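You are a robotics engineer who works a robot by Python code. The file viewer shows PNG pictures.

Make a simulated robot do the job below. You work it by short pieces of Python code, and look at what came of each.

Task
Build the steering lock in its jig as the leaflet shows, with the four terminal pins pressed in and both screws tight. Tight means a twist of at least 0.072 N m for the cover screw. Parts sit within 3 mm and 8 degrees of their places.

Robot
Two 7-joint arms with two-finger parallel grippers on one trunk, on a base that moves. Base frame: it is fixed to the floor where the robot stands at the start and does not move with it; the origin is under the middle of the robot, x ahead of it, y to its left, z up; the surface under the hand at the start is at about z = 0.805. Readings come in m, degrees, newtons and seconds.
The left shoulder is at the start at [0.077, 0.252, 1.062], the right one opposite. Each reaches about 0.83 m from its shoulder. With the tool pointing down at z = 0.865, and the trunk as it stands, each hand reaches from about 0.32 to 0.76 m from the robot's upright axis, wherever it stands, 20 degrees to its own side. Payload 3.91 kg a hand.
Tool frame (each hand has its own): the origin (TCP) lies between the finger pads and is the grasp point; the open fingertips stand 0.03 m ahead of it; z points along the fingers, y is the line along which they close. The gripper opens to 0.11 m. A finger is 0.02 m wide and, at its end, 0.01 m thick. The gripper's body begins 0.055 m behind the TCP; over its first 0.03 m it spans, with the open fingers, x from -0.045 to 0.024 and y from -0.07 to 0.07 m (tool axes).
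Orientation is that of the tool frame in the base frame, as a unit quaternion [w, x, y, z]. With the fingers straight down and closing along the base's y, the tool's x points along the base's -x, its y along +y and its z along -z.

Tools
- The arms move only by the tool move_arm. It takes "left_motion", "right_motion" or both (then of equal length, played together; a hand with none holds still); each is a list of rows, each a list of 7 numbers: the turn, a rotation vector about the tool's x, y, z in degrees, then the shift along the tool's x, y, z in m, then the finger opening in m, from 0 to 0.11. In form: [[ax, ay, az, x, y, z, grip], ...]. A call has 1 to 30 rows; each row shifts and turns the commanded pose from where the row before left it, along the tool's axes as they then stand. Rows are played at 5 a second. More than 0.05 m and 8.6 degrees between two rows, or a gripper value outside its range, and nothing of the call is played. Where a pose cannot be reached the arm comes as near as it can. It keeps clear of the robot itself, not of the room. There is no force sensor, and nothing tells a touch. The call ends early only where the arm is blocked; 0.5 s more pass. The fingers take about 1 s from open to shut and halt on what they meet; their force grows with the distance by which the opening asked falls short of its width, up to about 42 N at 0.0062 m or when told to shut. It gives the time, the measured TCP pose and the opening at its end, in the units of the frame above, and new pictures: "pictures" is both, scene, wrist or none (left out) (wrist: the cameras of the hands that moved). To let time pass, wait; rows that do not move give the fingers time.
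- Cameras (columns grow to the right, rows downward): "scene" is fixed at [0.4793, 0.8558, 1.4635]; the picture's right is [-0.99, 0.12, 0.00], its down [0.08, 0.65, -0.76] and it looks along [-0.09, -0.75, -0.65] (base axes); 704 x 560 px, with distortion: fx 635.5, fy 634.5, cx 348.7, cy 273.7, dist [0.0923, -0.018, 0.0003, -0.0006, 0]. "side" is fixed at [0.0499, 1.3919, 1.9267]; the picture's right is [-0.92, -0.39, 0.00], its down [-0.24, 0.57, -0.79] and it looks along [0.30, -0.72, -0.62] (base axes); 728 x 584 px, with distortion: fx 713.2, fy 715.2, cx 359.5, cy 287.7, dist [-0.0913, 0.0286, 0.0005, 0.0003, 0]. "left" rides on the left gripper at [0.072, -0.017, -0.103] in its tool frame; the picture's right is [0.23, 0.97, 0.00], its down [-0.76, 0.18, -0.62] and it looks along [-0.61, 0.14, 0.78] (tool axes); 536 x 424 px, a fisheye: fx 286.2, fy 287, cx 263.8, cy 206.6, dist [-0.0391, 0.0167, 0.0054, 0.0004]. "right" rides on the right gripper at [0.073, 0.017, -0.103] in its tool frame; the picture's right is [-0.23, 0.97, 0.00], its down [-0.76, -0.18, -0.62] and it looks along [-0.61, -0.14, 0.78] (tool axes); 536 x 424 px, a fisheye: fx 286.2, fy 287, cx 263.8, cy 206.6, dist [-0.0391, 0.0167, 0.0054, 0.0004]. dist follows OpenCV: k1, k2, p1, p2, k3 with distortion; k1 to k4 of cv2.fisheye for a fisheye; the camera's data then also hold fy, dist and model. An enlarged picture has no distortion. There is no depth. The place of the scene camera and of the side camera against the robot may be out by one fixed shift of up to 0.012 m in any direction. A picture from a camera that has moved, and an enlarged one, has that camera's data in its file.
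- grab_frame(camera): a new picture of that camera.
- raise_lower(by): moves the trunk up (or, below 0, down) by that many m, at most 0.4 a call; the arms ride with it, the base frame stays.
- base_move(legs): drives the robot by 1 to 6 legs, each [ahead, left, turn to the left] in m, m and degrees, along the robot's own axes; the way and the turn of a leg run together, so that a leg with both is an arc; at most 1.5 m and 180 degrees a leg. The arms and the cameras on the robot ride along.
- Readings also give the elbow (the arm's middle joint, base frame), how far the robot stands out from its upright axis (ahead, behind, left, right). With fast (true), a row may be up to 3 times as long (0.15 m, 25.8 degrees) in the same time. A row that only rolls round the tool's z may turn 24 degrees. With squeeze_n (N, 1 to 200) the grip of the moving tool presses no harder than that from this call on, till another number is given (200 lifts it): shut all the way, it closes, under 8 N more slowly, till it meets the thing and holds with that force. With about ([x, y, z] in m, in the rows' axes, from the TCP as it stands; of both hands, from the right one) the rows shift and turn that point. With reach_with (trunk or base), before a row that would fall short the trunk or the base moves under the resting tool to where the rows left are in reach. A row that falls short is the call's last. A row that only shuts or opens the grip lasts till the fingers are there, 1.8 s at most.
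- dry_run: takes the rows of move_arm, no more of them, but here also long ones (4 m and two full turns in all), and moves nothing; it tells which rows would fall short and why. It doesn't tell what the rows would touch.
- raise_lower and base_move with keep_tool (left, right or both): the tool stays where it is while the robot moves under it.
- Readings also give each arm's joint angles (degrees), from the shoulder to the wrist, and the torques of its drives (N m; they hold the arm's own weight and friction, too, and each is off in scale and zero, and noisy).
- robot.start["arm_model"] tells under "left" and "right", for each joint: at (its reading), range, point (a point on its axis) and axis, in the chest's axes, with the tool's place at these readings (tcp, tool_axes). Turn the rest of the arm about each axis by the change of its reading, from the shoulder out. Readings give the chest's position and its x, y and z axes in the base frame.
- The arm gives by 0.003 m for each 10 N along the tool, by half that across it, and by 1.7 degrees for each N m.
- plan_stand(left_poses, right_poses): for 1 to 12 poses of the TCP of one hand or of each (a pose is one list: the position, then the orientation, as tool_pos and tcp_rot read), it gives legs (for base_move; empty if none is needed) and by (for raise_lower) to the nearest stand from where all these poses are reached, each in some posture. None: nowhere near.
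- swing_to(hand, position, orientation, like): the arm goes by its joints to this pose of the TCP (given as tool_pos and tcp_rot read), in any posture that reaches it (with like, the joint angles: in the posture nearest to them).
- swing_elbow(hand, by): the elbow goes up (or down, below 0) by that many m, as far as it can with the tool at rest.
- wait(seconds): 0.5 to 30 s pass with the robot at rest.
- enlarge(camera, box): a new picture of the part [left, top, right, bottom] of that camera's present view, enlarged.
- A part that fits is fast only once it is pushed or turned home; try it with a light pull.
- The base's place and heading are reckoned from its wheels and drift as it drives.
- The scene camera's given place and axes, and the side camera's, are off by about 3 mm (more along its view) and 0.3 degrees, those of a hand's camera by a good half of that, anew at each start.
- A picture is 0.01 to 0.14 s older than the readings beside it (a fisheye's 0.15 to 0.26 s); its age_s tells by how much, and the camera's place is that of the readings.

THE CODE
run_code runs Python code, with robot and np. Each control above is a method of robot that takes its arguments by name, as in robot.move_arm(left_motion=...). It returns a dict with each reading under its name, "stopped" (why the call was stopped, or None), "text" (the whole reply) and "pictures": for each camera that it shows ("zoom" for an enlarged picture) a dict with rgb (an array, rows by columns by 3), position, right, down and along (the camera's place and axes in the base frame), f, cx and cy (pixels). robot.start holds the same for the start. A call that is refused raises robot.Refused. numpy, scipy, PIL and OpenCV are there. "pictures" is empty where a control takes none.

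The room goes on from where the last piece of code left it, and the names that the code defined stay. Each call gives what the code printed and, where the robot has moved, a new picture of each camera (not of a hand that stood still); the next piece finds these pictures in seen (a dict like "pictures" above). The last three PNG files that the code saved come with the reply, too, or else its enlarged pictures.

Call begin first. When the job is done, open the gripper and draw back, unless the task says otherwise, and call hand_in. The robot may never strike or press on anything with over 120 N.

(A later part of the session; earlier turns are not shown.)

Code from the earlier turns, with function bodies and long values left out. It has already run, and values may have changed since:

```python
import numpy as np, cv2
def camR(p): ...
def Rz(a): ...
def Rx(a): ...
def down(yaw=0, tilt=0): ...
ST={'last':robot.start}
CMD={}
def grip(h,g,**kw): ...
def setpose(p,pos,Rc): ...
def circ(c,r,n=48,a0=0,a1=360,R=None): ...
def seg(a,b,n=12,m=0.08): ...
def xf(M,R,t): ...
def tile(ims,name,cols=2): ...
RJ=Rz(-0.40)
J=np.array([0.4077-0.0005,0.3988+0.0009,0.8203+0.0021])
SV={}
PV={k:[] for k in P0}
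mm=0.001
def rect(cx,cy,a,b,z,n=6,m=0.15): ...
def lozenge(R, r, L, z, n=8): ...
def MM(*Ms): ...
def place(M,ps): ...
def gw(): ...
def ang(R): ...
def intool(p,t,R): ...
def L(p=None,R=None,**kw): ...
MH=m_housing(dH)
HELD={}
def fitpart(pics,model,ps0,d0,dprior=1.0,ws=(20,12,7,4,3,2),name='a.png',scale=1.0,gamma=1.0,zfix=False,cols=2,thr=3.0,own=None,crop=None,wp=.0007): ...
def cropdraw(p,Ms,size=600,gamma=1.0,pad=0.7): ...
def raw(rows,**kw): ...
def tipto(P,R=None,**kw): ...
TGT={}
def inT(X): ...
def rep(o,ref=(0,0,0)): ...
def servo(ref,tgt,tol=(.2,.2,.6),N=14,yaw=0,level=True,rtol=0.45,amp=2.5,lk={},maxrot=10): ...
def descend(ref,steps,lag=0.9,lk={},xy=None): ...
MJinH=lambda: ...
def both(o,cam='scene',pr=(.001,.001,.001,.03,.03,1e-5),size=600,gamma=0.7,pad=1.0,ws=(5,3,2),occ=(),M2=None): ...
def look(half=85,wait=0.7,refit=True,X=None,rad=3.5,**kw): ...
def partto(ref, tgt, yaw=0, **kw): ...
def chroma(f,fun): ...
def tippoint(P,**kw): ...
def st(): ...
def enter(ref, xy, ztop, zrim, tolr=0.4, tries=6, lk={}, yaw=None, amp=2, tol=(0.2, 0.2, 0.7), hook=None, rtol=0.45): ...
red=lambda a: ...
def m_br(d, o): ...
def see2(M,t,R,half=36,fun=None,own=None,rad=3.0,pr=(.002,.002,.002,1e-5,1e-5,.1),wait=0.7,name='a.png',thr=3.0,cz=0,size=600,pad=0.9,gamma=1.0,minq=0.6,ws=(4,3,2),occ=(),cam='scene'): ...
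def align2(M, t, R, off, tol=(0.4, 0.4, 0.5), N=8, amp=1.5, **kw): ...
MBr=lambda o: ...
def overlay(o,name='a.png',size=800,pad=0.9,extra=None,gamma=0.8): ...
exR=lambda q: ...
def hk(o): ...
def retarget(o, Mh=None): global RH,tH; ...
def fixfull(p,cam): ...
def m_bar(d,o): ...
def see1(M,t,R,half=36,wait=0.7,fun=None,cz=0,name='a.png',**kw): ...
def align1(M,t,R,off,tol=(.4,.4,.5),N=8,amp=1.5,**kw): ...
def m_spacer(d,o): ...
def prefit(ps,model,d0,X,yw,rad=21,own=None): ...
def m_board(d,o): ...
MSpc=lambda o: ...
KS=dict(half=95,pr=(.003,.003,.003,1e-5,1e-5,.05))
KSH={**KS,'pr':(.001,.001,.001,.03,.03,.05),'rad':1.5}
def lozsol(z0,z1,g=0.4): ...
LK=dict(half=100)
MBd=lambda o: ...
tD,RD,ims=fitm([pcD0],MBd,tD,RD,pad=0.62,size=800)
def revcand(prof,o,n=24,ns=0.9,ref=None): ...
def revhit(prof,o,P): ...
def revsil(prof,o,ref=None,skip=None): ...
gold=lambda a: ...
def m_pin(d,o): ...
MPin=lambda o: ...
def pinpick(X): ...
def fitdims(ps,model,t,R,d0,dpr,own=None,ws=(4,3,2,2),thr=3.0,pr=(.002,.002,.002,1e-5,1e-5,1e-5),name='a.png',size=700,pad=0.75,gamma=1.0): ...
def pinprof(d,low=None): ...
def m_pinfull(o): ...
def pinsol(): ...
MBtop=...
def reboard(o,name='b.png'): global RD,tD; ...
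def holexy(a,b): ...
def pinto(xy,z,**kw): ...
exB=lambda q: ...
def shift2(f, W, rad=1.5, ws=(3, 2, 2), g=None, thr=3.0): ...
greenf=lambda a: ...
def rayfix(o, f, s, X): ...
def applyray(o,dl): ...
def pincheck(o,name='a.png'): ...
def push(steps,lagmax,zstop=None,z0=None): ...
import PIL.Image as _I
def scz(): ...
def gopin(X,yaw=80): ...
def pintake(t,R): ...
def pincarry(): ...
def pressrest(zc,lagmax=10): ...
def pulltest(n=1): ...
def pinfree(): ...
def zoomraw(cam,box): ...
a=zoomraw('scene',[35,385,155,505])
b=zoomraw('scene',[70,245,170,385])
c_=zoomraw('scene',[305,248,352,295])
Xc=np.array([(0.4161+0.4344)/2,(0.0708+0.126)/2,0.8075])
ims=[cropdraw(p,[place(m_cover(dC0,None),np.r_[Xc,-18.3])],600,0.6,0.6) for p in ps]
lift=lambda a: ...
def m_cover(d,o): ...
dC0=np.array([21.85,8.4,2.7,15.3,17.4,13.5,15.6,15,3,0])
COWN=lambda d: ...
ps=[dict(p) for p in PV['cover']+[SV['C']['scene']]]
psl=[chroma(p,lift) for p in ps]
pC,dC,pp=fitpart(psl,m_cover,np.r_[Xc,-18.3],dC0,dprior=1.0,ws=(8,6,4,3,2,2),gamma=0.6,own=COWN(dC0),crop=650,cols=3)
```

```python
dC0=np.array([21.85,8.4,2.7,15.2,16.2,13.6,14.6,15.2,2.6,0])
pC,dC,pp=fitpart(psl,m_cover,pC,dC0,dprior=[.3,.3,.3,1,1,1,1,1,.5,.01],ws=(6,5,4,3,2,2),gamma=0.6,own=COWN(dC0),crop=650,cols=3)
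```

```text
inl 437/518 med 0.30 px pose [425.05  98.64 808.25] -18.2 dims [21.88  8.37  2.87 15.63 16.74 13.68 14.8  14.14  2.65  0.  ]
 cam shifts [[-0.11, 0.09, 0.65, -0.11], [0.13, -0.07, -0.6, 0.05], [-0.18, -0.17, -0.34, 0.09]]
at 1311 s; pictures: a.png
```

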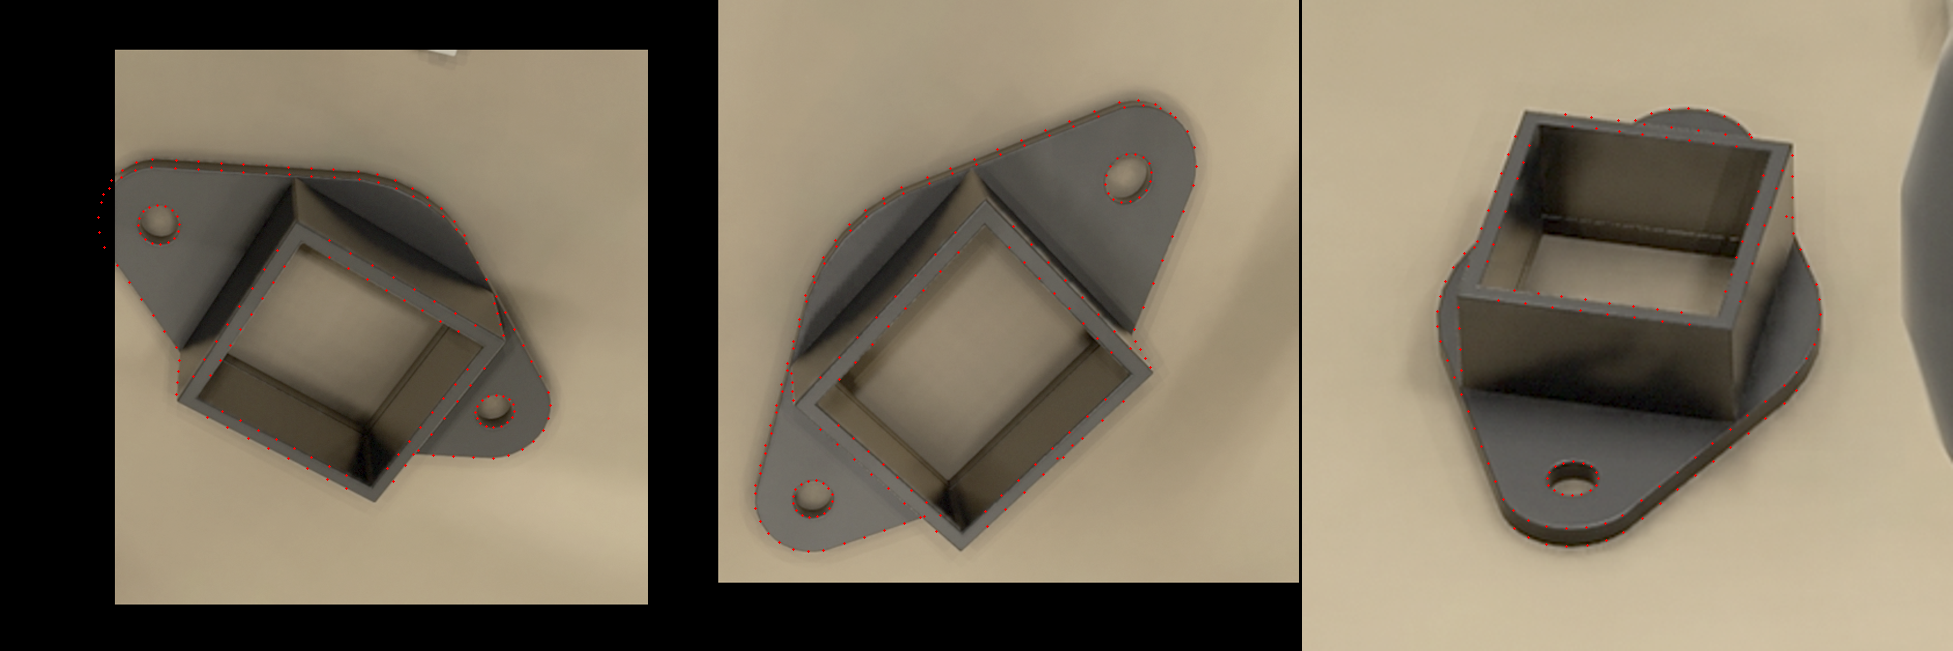

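```python
MC=lambda o:m_cover(dC,o); COW=COWN(dC)
tC=pC[:3]+[0.001,0.0005,0]; RC=Rz(pC[3])
c,Rc=CMD['left']; L([c[0],c[1],0.95],Rc,quiet=True,g=0.05)
L([0.42,0.25,0.95],down(71.8),quiet=True)
tipto(tC+[0,0,0.06],down(71.8),quiet=True); tipto(tC+[0,0,0.030],step=0.01)
print(ST['last']['left_joint angles'])
KC=dict(half=90,fun=lift,own=COW,pr=(.003,.003,.003,1e-5,1e-5,.05),cz=4)
t,R,p=see1(MC,tC,RC,**KC)
```

```text
left t 1315.6 pos [0.4258 0.1001 0.8675] yaw/tilt/roll [71.77 -0.03  0.16] grip 0.0499 meas-cmd mm [-0.3  1.  -0.8] rot [ 0.03  0.16 -0.03]
[113.7, 31.9, -81.8, 118.1, 85.5, -96.7, 157.2]
part [0.4261 0.0971 0.8086] ypr [-18.05  -0.    -0.  ] tip in part [-0.67  1.93 29.68] inl 146/179 med 0.38 px
at 1316 s; pictures: scene, left, side, a.png
```

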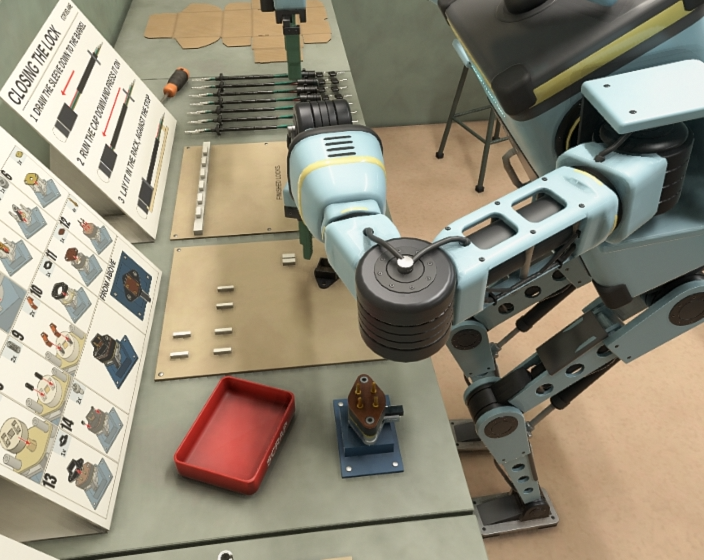

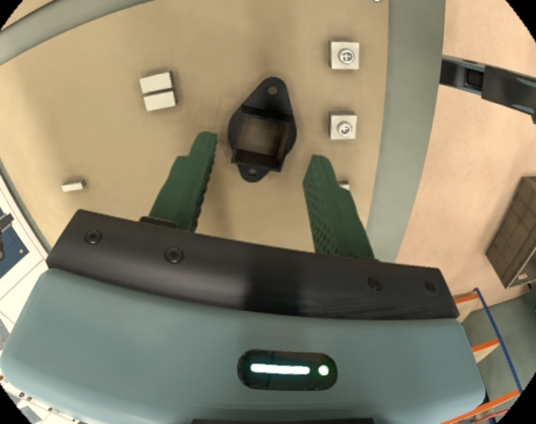

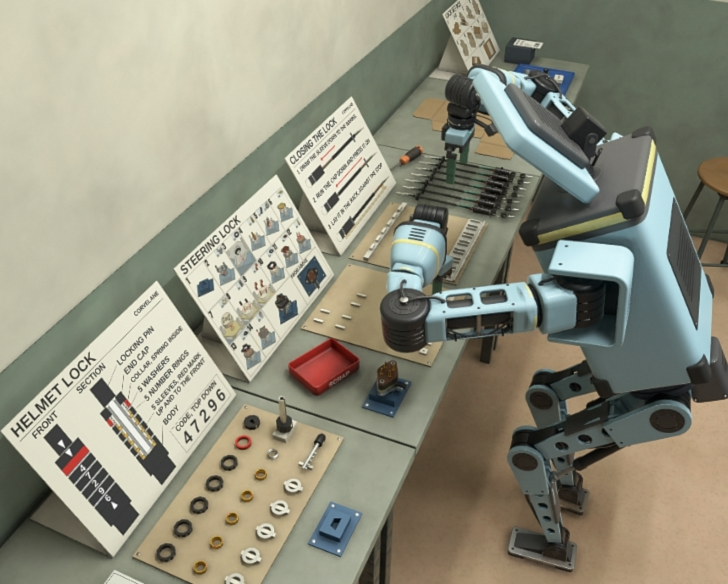

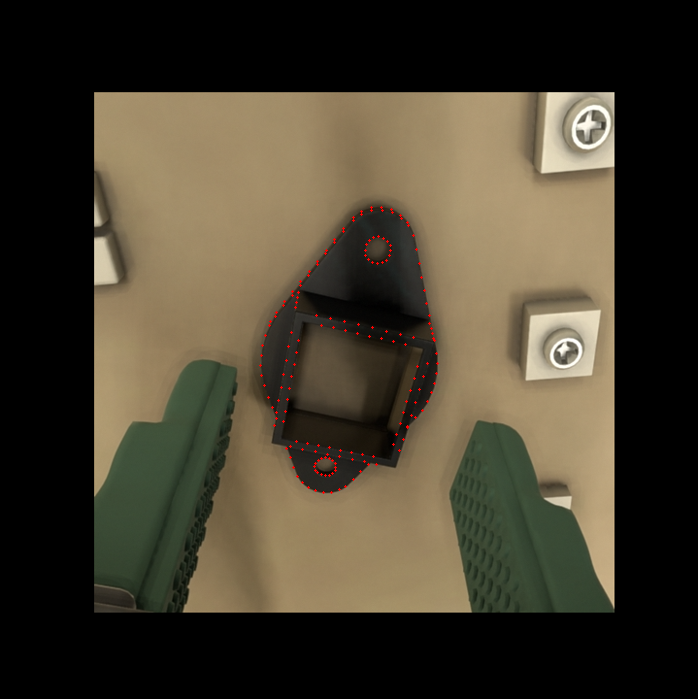

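```python
tipto(t+[0,0,0.019],step=0.006,quiet=True,g=0.041); grip('left',0.041)
t,R,p=align1(MC,t,R,[0,0,19],tol=(.7,.8,1),**KC)
raw([(0,0,-3)]*5)
t,R,p=align1(MC,t,R,[0,0,4],tol=(.35,.5,.7),amp=1.2,**KC)
tC,RC=t,R
```

```text
left t 1317.3 pos [0.4264 0.0981 0.8574] yaw/tilt/roll [71.77 -0.03  0.16] grip 0.0407 meas-cmd mm [ 0.3  1.  -0.2] rot [ 0.03  0.16 -0.03]
part [0.4263 0.0973 0.8083] ypr [-17.95  -0.    -0.  ] tip in part [-0.17 -0.27 19.24] inl 136/174 med 0.36 px
part [0.4262 0.0982 0.8086] ypr [-17.85  -0.    -0.  ] tip in part [ 0.26 -1.13  3.97] inl 121/158 med 0.36 px
part [0.4262 0.0982 0.8086] ypr [-17.86  -0.    -0.  ] tip in part [ 0.06 -0.15  3.99] inl 126/161 med 0.42 px
at 1321 s; pictures: scene, left, side, a.png
```

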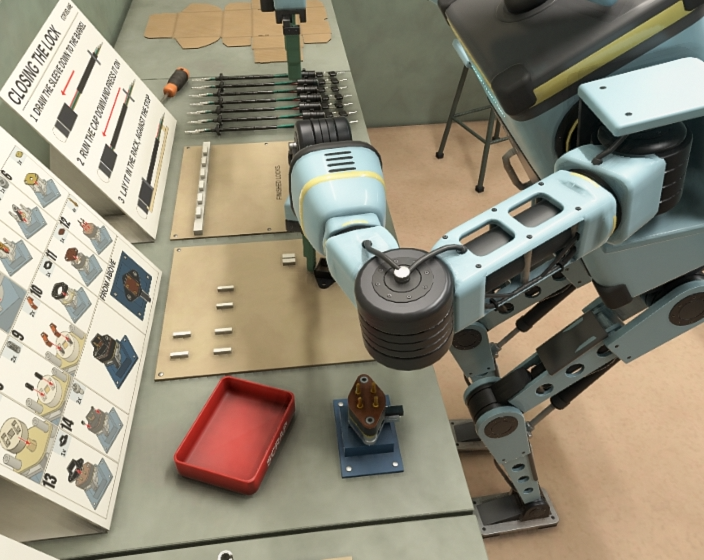

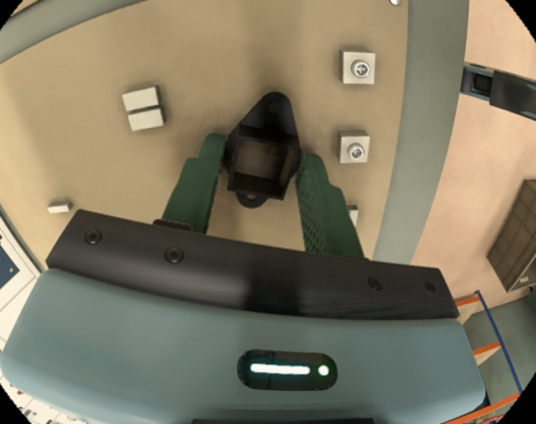

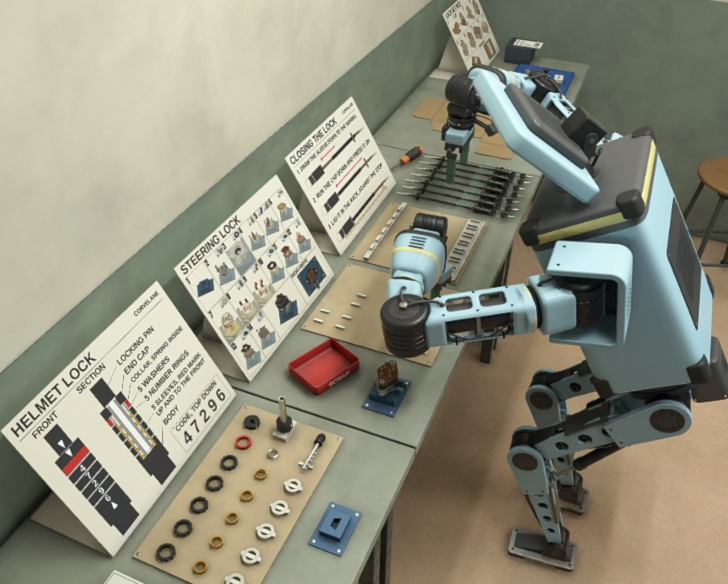

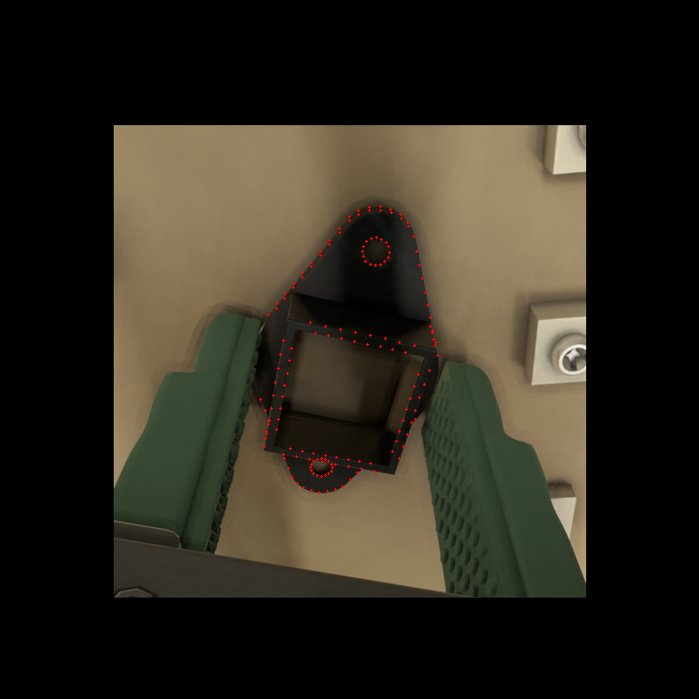

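```python
grip('left',0,squeeze_n=15); print(gw())
raw([(0,0,2)]*3+[(0,0,4)]*6)
KCH=dict(half=80,fun=lift,own=COW,pr=(.001,.001,.001,.03,.03,.05),rad=1.5,cz=4)
t,R,p=see1(MC,tC+[0,0,0.030],RC,**KCH)
c,Rc=CMD['left']; tr=intool(p,t,R); print((tr[0]*1000).round(2),ang(down(90)@tr[1]),gw())
cropdraw(p,[xf(MC(R.T@(p['position']-t)*1000),R,t)],900,0.55,0.6).save('a.png')
```

```text
left t 1322.5 pos [0.4256 0.0975 0.8426] yaw/tilt/roll [71.77 -0.03  0.16] grip 0.0309 meas-cmd mm [-0.6 -0.6  0. ] rot [ 0.03  0.16 -0.03]
0.0309
part [0.4264 0.0981 0.8388] ypr [-18.02  -0.21   0.  ] tip in part [-0.1  -0.1   3.81] inl 119/136 med 0.22 px
[-0.1  -0.12 33.81] [ 0.18 -0.21  0.  ] 0.0309
at 1325 s; pictures: scene, left, side, a.png
```

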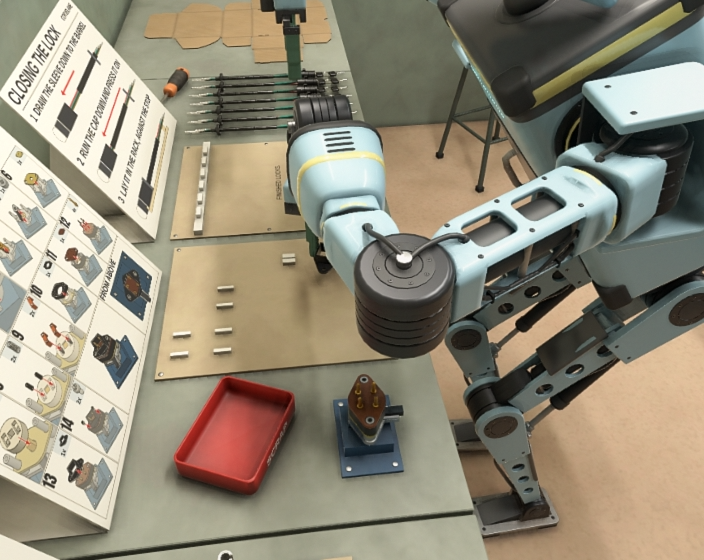

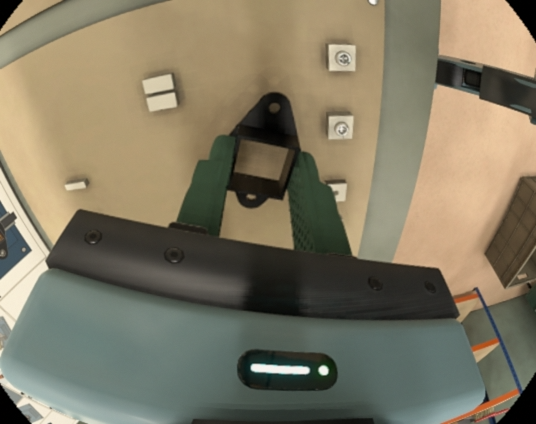

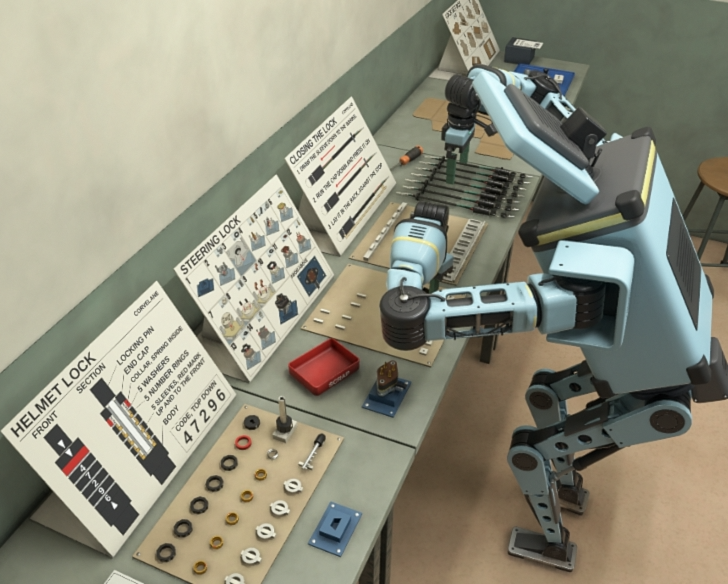

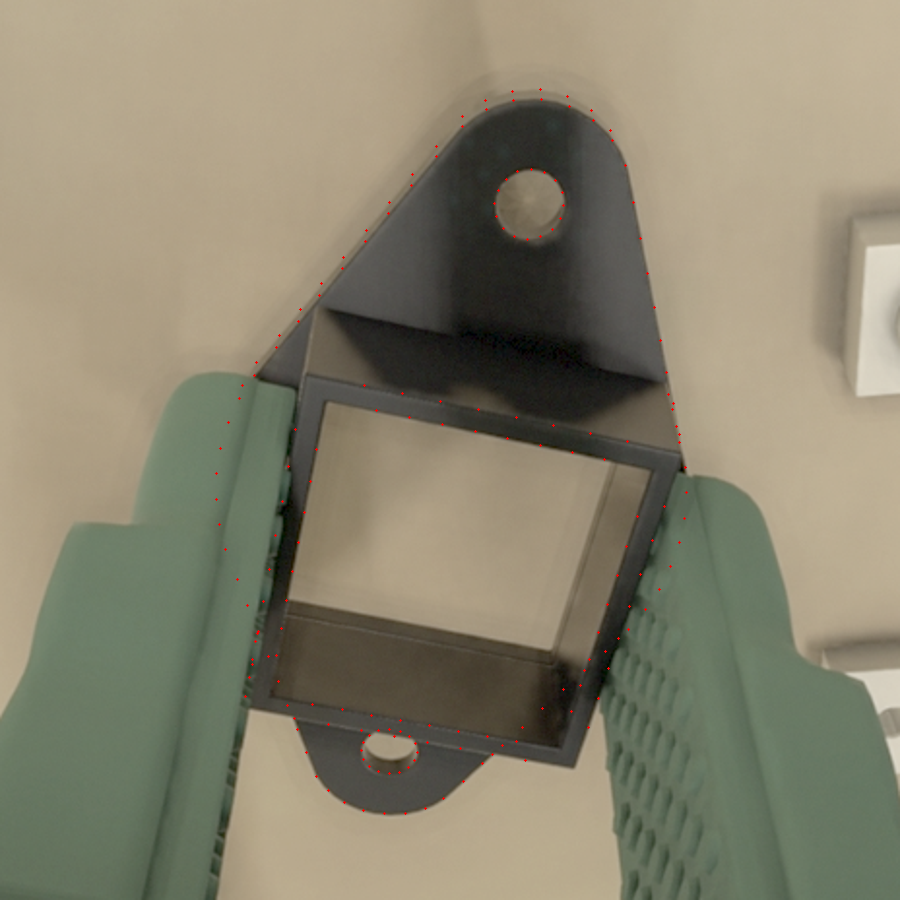

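```python
CSOL=lozsol(-2.9,0.2)+[('b',(-16,-17.1,0),(16,17.1,14.5))]
HELD.clear(); HELD.update(M=MC,tr=tr,solid=CSOL,own=COW,pr=(.0005,.0005,.0005,.01,.01,.02),half=80,c=(0,0,4),ws=(3,2,2),fun=lift)
REFC=(0,0,-2.65)
c,Rc=CMD['left']; L([c[0],c[1],0.96],Rc,quiet=True)
L([0.42,0.30,0.96],down(85),quiet=True)
partto(REFC,[0,0,85],quiet=True); partto(REFC,[0,0,66],step=0.008)
o=look(**LK); rep(o,REFC); retarget(o); o=look(**LK); rep(o,REFC)
f=overlay(o,gamma=0.6,pad=0.8)
```

```text
left t 1330.3 pos [0.4085 0.3999 0.9417] yaw/tilt/roll [88.22 -0.01  0.32] grip 0.0309 meas-cmd mm [ 0.7  0.4 -0.3] rot [-0.    0.12 -0.13]
ref [ 0.43  0.92 66.81] ypr [-0.01  0.08 -0.12] | in tool [-0.15 -0.12 33.81] | tip [ 0.33  0.78 73.27] ('inl 109/138 med 0.33 px', 'inl 125/149 med 0.16 px')
housing in jig [ 0.9  -0.51 17.1 ] [-1.57  0.    0.  ] inl 102/111 med 0.20 px
ref [ 0.16  0.94 66.25] ypr [0.44 0.06 0.25] | in tool [-0.19 -0.11 33.91] | tip [ 0.07  0.72 72.8 ] ('inl 106/136 med 0.31 px', 'inl 102/108 med 0.21 px')
scene trim [ 0.1  -1.6  -2.18] inl 76/160 med 0.79 px
at 1332 s; pictures: scene, left, side, a.png
```

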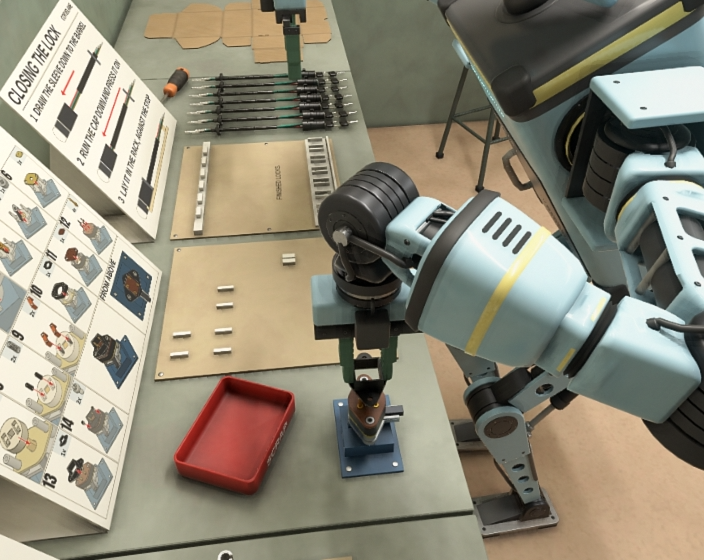

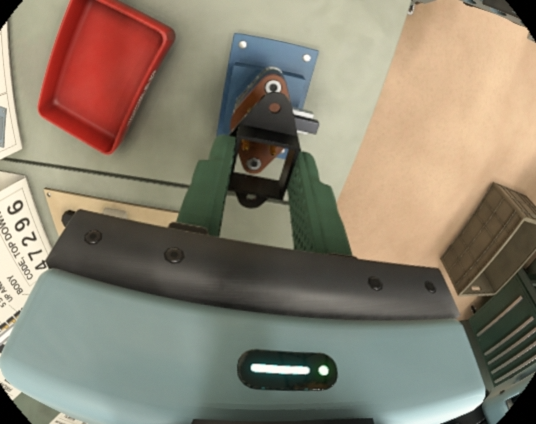

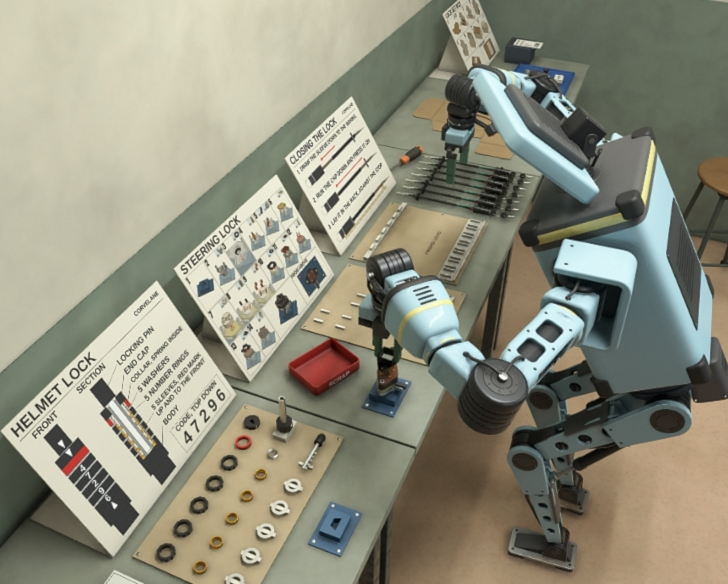

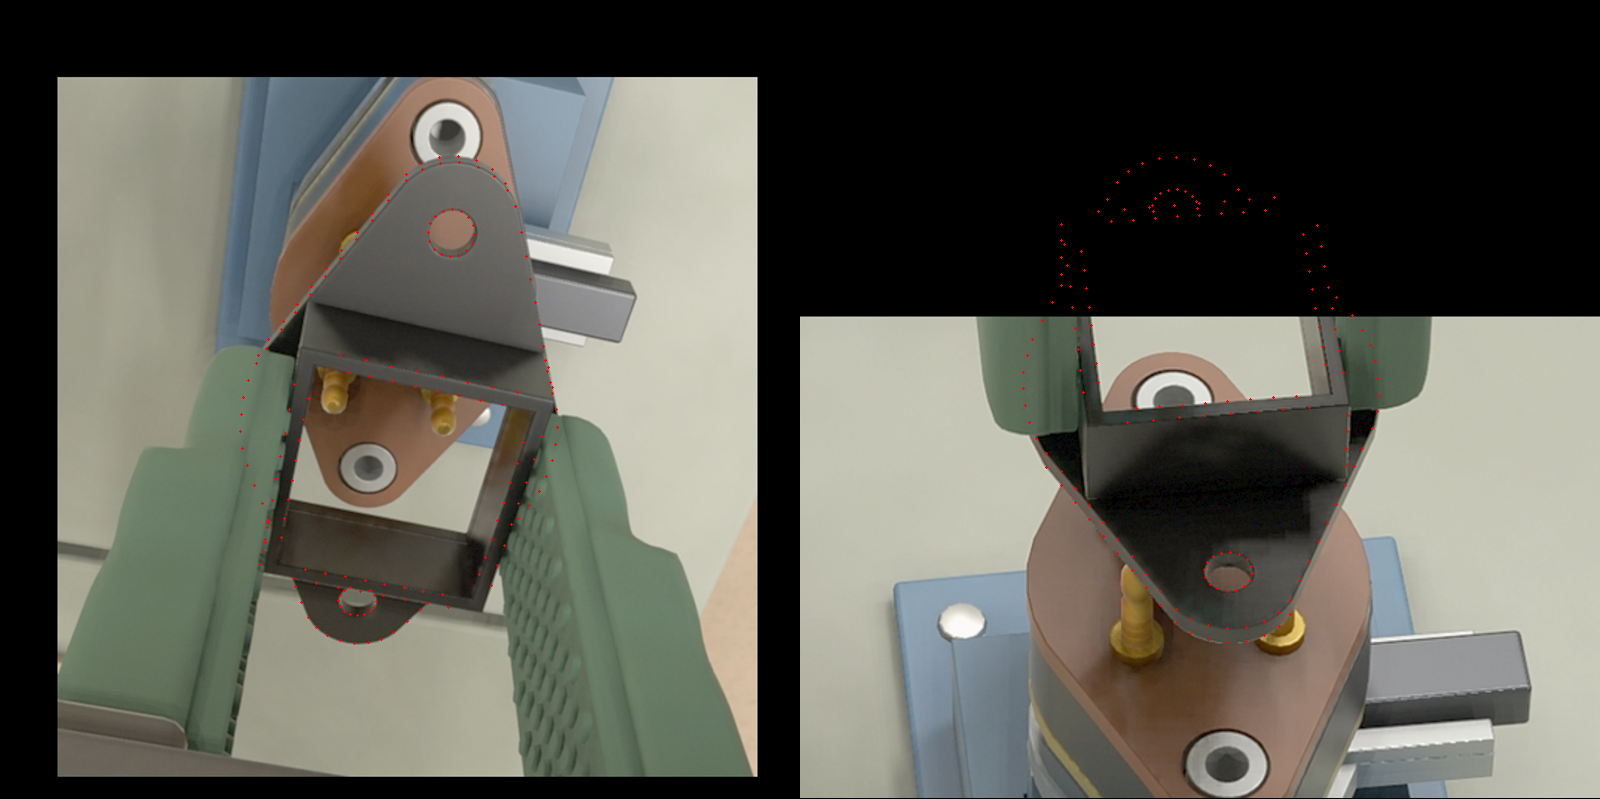

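```python
tH=J+RJ@np.array([0.56,-0.12,17.1])*mm; RH=RJ@Rz(-1.08); TGT.update(t=tH,R=RH)
TGT['M']=np.vstack([MH,MJinH(),xf(MBtop,TGT['R'].T@RD,TGT['R'].T@(tD-TGT['t']))]); print(inT(tD),ang(RH.T@RD))
o=look(**LK); rep(o,REFC)
partto(REFC,[0,0,50],step=0.006,quiet=True)
o,ok=servo(REFC,[0,0,50],tol=(.6,.6,1),lk=LK,rtol=0.5)
f=overlay(o,gamma=0.6,pad=0.8)
```

```text
[ 0.1617  0.0607 30.1115] [ 0.16 -0.    0.  ]
ref [ 0.46  0.93 66.87] ypr [ 0.02  0.   -0.08] | in tool [-0.18 -0.12 33.88] | tip [ 0.36  0.75 73.41] ('inl 108/136 med 0.31 px', 'inl 131/151 med 0.20 px')
0 err [-1.14 -0.51 -0.26] rot [-0.1  -0.08 -0.01] ('inl 112/136 med 0.36 px', 'inl 96/111 med 0.18 px')
1 err [ 0.08  0.85 -0.33] rot [-0.07 -0.45  0.04] ('inl 118/136 med 0.29 px', 'inl 104/121 med 0.17 px')
2 err [-0.04 -0.22 -0.36] rot [-0.09 -0.31 -0.01] ('inl 116/136 med 0.36 px', 'inl 96/112 med 0.16 px')
scene trim [ 0.06 -0.41 -0.74] inl 153/212 med 0.42 px
at 1337 s; pictures: scene, left, side, a.png
```

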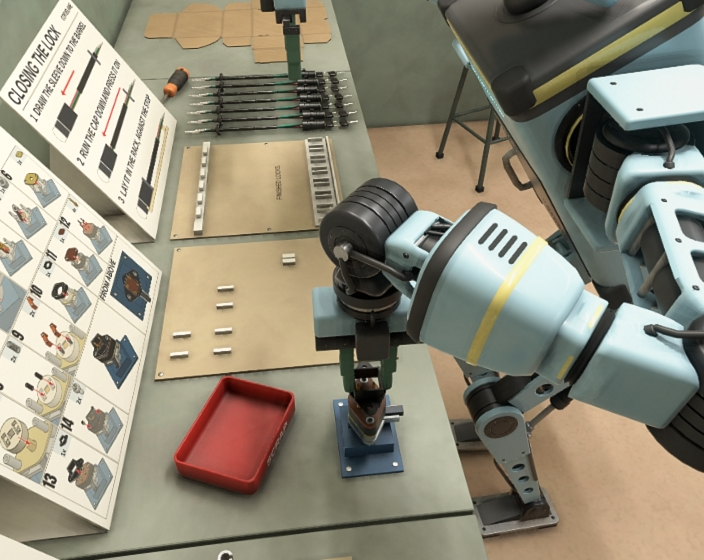

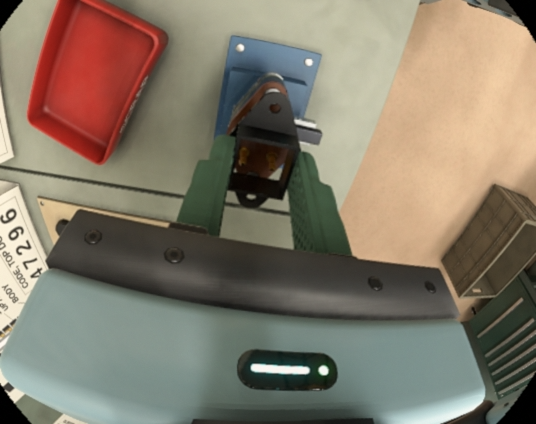

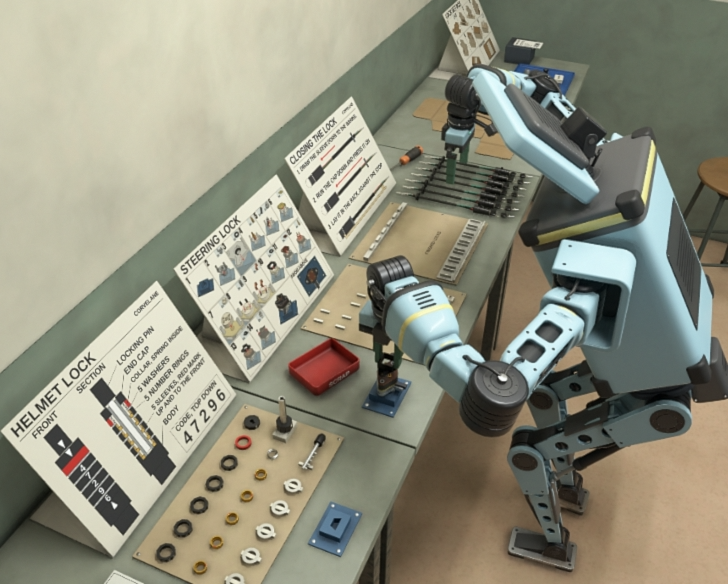

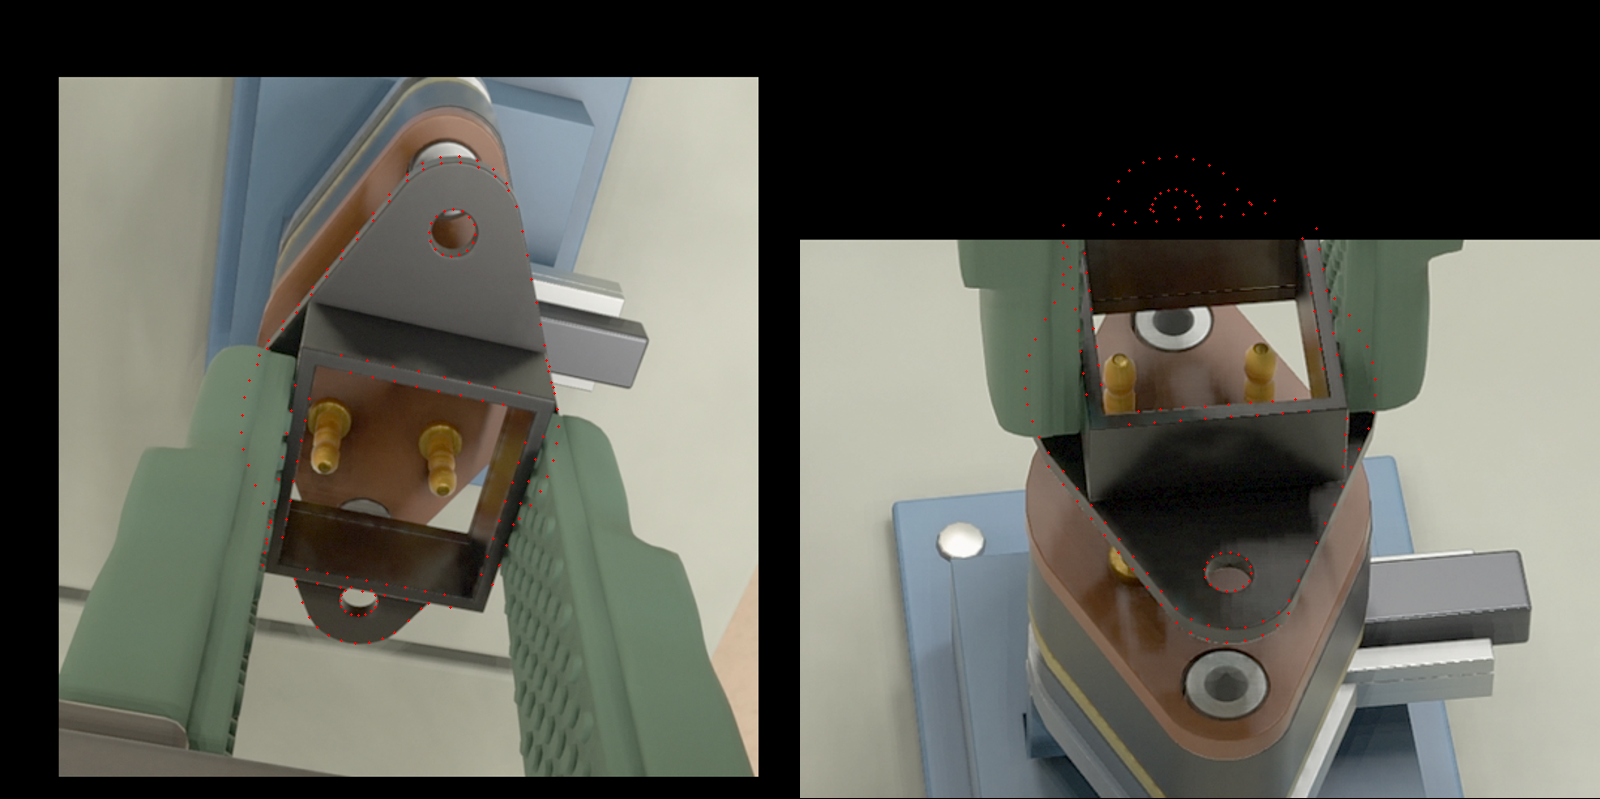

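```python
o,ok=descend(REFC,[4,4,4,4],lag=1.2,lk=LK)
t2,R2,ims=both(o,pad=0.7,size=800,gamma=0.6,pr=(.001,.001,.001,.01,.01,.02)); tile(ims,'a.png')
print(inT(t2+R2@np.array(REFC)*mm).round(2),ang(RH.T@R2))
```

```text
ref [-0.03 -0.24 49.67] ypr [-0.01 -0.3  -0.1 ] | in tool [-0.15 -0.13 33.8 ] | tip [-0.16 -0.39 56.12] ('inl 116/136 med 0.35 px', 'inl 96/111 med 0.15 px')
lag 0.36 ref [ 0.05 -0.23 46.03] ypr [ 0.01 -0.28 -0.08] | in tool [-0.17 -0.13 33.86] | tip [-0.08 -0.39 52.54] ('inl 108/136 med 0.38 px', 'inl 91/107 med 0.16 px')
lag 0.32 ref [ 0.35 -0.35 42.17] ypr [ 0.01 -0.49 -0.13] | in tool [-0.07 -0.14 33.69] | tip [ 0.21 -0.41 48.52] ('inl 111/136 med 0.44 px', 'inl 85/96 med 0.16 px')
lag -0.23 ref [-0.6   0.04 37.78] ypr [ 0.12 -0.35 -0.17] | in tool [-0.14 -0.14 33.83] | tip [-0.73 -0.09 44.25] ('inl 111/136 med 0.47 px', 'inl 80/92 med 0.17 px')
lag 0.40 ref [-0.83 -0.73 34.29] ypr [ 0.01 -0.41 -0.09] | in tool [-0.02 -0.14 33.62] | tip [-0.97 -0.75 40.56] ('inl 113/136 med 0.41 px', 'inl 75/84 med 0.20 px')
scene trim [0.19 0.24 0.2 ] inl 92/147 med 0.38 px
two views: shift [-0.    0.27 -0.47] turn [0.18 0.02 0.07] inl 185/236 med 0.49 px [136, 100]
[-0.84 -0.45 33.81] [ 0.07 -0.38  0.09]
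at 1342 s; pictures: scene, left, side, a.png
```

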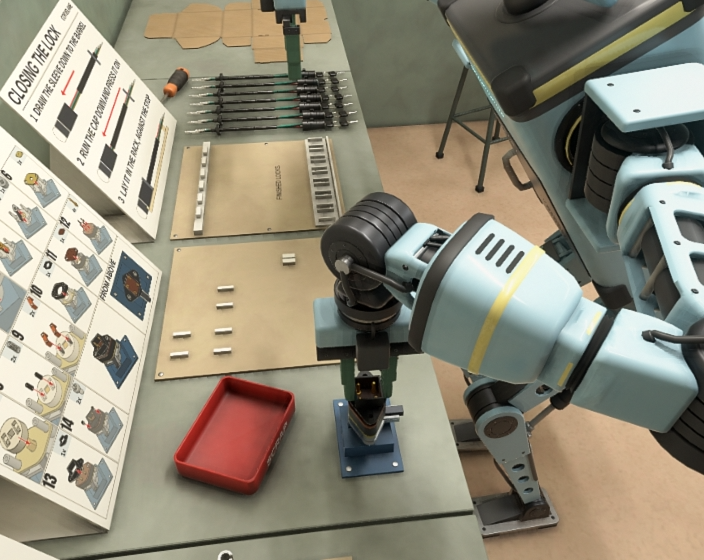

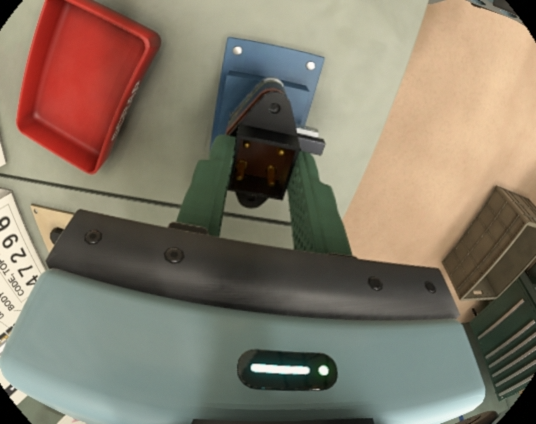

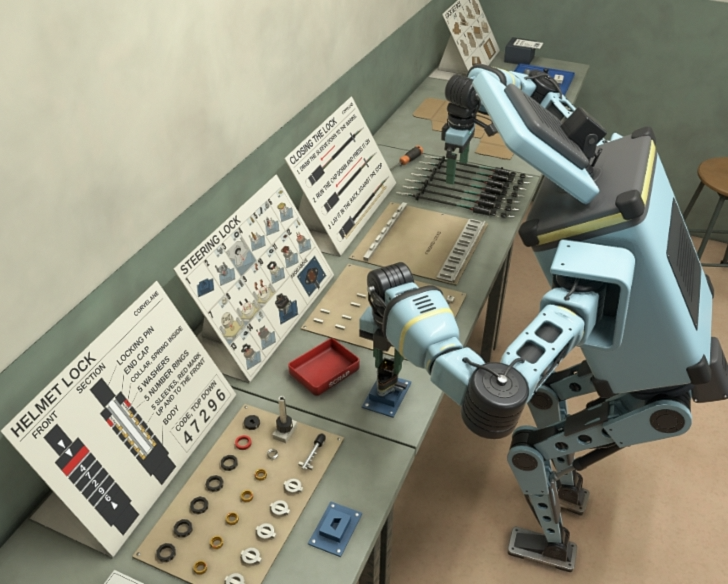

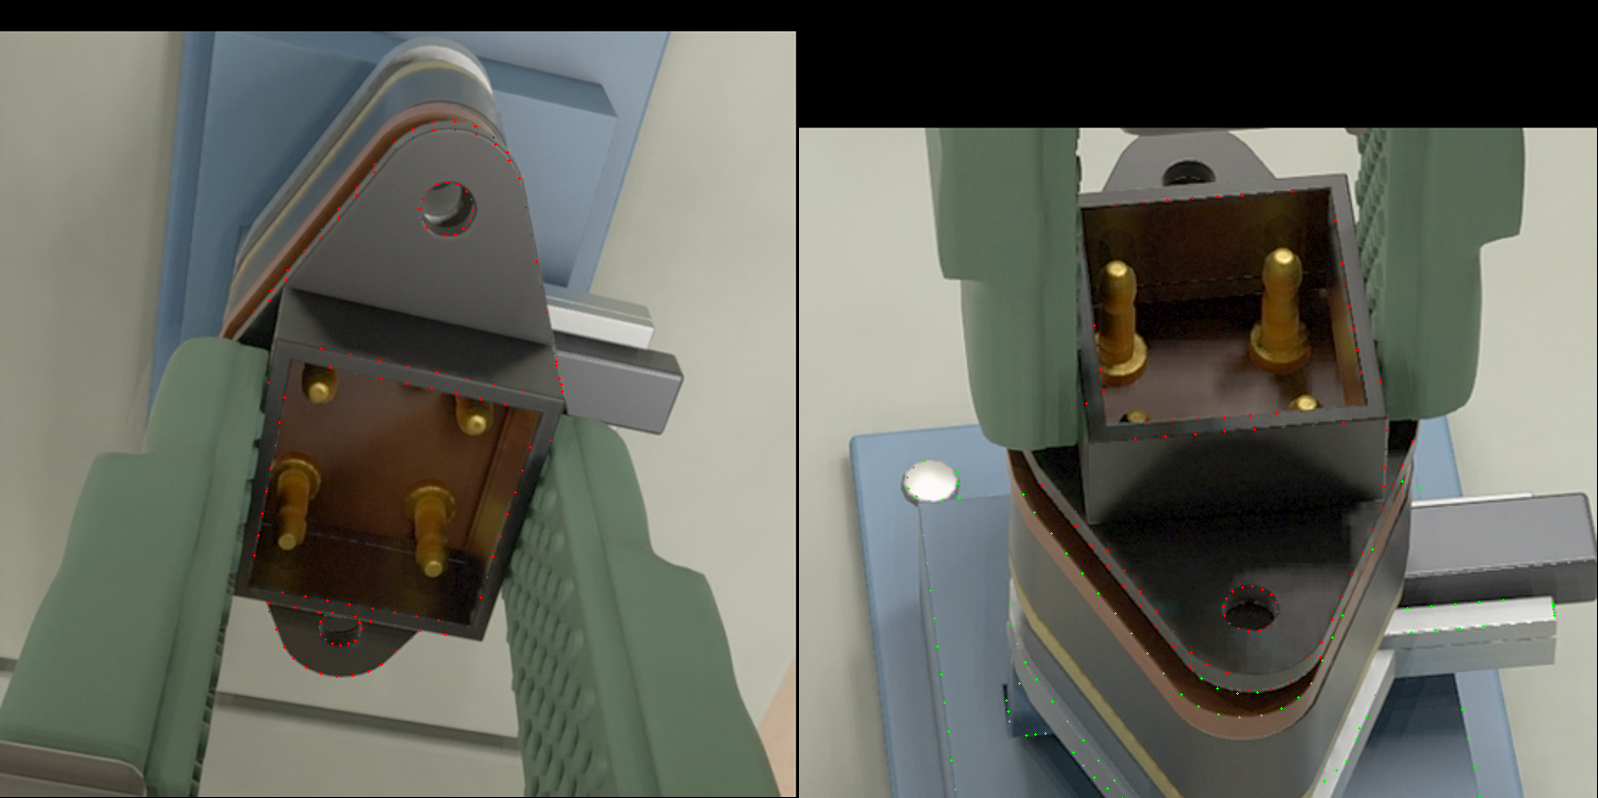

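```python
HELD['tr']=tr
LKN=dict(half=100,refit=False,close=True)
o,ok=servo(REFC,[0,0,33.3],tol=(.17,.2,.7),lk=LKN,rtol=0.33,amp=1.2,N=25); print(ok)
t2,R2,ims=both(o,pad=0.7,size=800,gamma=0.6,pr=(.001,.001,.001,.01,.01,.02)); tile(ims,'a.png')
print(inT(t2+R2@np.array(REFC)*mm).round(2),ang(RH.T@R2))
```

```text
0 err [-0.86 -0.66  0.92] rot [ 0.1   0.08 -0.05] ('', 'inl 76/84 med 0.15 px')
1 err [ 0.46  0.74 -1.43] rot [-0.34  0.33  0.08] ('', 'inl 77/89 med 0.29 px')
2 err [-0.71 -0.79 -0.12] rot [ 0.28 -0.74 -0.26] ('', 'inl 66/78 med 0.29 px')
3 err [ 0.11 -1.01  1.28] rot [ 0.18  0.5  -0.11] ('', 'inl 75/81 med 0.20 px')
4 err [ 0.56  1.15 -0.77] rot [-0.43  0.34  0.58] ('', 'inl 79/93 med 0.29 px')
5 err [-0.77 -0.41  0.59] rot [ 0.92 -0.37 -0.34] ('', 'inl 79/85 med 0.21 px')
6 err [0.15 0.86 0.12] rot [-0.58  0.54 -0.21] ('', 'inl 80/91 med 0.22 px')
7 err [-0.14 -0.59  0.49] rot [ 0.33 -0.31  0.17] ('', 'inl 74/82 med 0.19 px')
8 err [-0.05 -0.67 -0.05] rot [ 0.34 -0.36  0.15] ('', 'inl 72/80 med 0.20 px')
9 err [ 0.37  1.01 -0.63] rot [-0.29  0.07  0.37] ('', 'inl 82/97 med 0.30 px')
10 err [ 0.06 -0.64  0.91] rot [ 0.28 -0.28 -0.32] ('', 'inl 73/81 med 0.20 px')
11 err [-0.9  -0.18 -0.43] rot [ 0.45 -0.34 -0.35] ('', 'inl 75/86 med 0.23 px')
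12 err [ 0.15 -0.33 -0.55] rot [-0.12  0.23 -0.36] ('', 'inl 73/81 med 0.20 px')
13 err [ 0.11 -0.26  0.44] rot [-0.15  0.24  0.15] ('', 'inl 79/88 med 0.18 px')
14 err [ 0.43  1.24 -0.01] rot [-0.65  0.59  0.34] ('', 'inl 81/96 med 0.26 px')
15 err [ 0.09 -0.24  0.34] rot [ 0.29 -0.34  0.16] ('', 'inl 77/88 med 0.20 px')
16 err [ 0.29 -0.01  0.22] rot [ 0.05 -0.13  0.24] ('', 'inl 78/88 med 0.19 px')
17 err [-0.79 -0.    0.24] rot [ 0.18 -0.18  0.22] ('', 'inl 78/87 med 0.18 px')
18 err [-0.55 -0.91 -0.1 ] rot [-0.02 -0.96 -0.  ] ('', 'inl 63/78 med 0.28 px')
19 err [ 0.93  0.91 -0.61] rot [-0.79  0.78  0.47] ('', 'inl 60/87 med 0.55 px')
20 err [-0.04 -1.22  1.31] rot [ 0.89  0.08 -0.35] ('', 'inl 73/80 med 0.19 px')
21 err [ 0.53  0.86 -0.8 ] rot [-0.2   0.54 -0.16] ('', 'inl 78/93 med 0.27 px')
22 err [ 0.19 -0.73  0.71] rot [ 0.29 -0.33 -0.35] ('', 'inl 69/78 med 0.17 px')
23 err [-0.55  0.96 -0.74] rot [-0.7   0.08  0.36] ('', 'inl 79/91 med 0.25 px')
24 err [ 0.81 -1.22  0.73] rot [ 0.75  0.35 -0.23] ('', 'inl 70/79 med 0.26 px')
False
scene trim [0.16 0.1  0.03] inl 103/155 med 0.43 px
two views: shift [-0.25  0.29 -0.49] turn [ 0.08 -0.06 -0.06] inl 174/251 med 0.64 px [138, 113]
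[ 0.56 -0.93 33.54] [-0.28  0.31  0.82]
at 1373 s; pictures: scene, side, a.png
```

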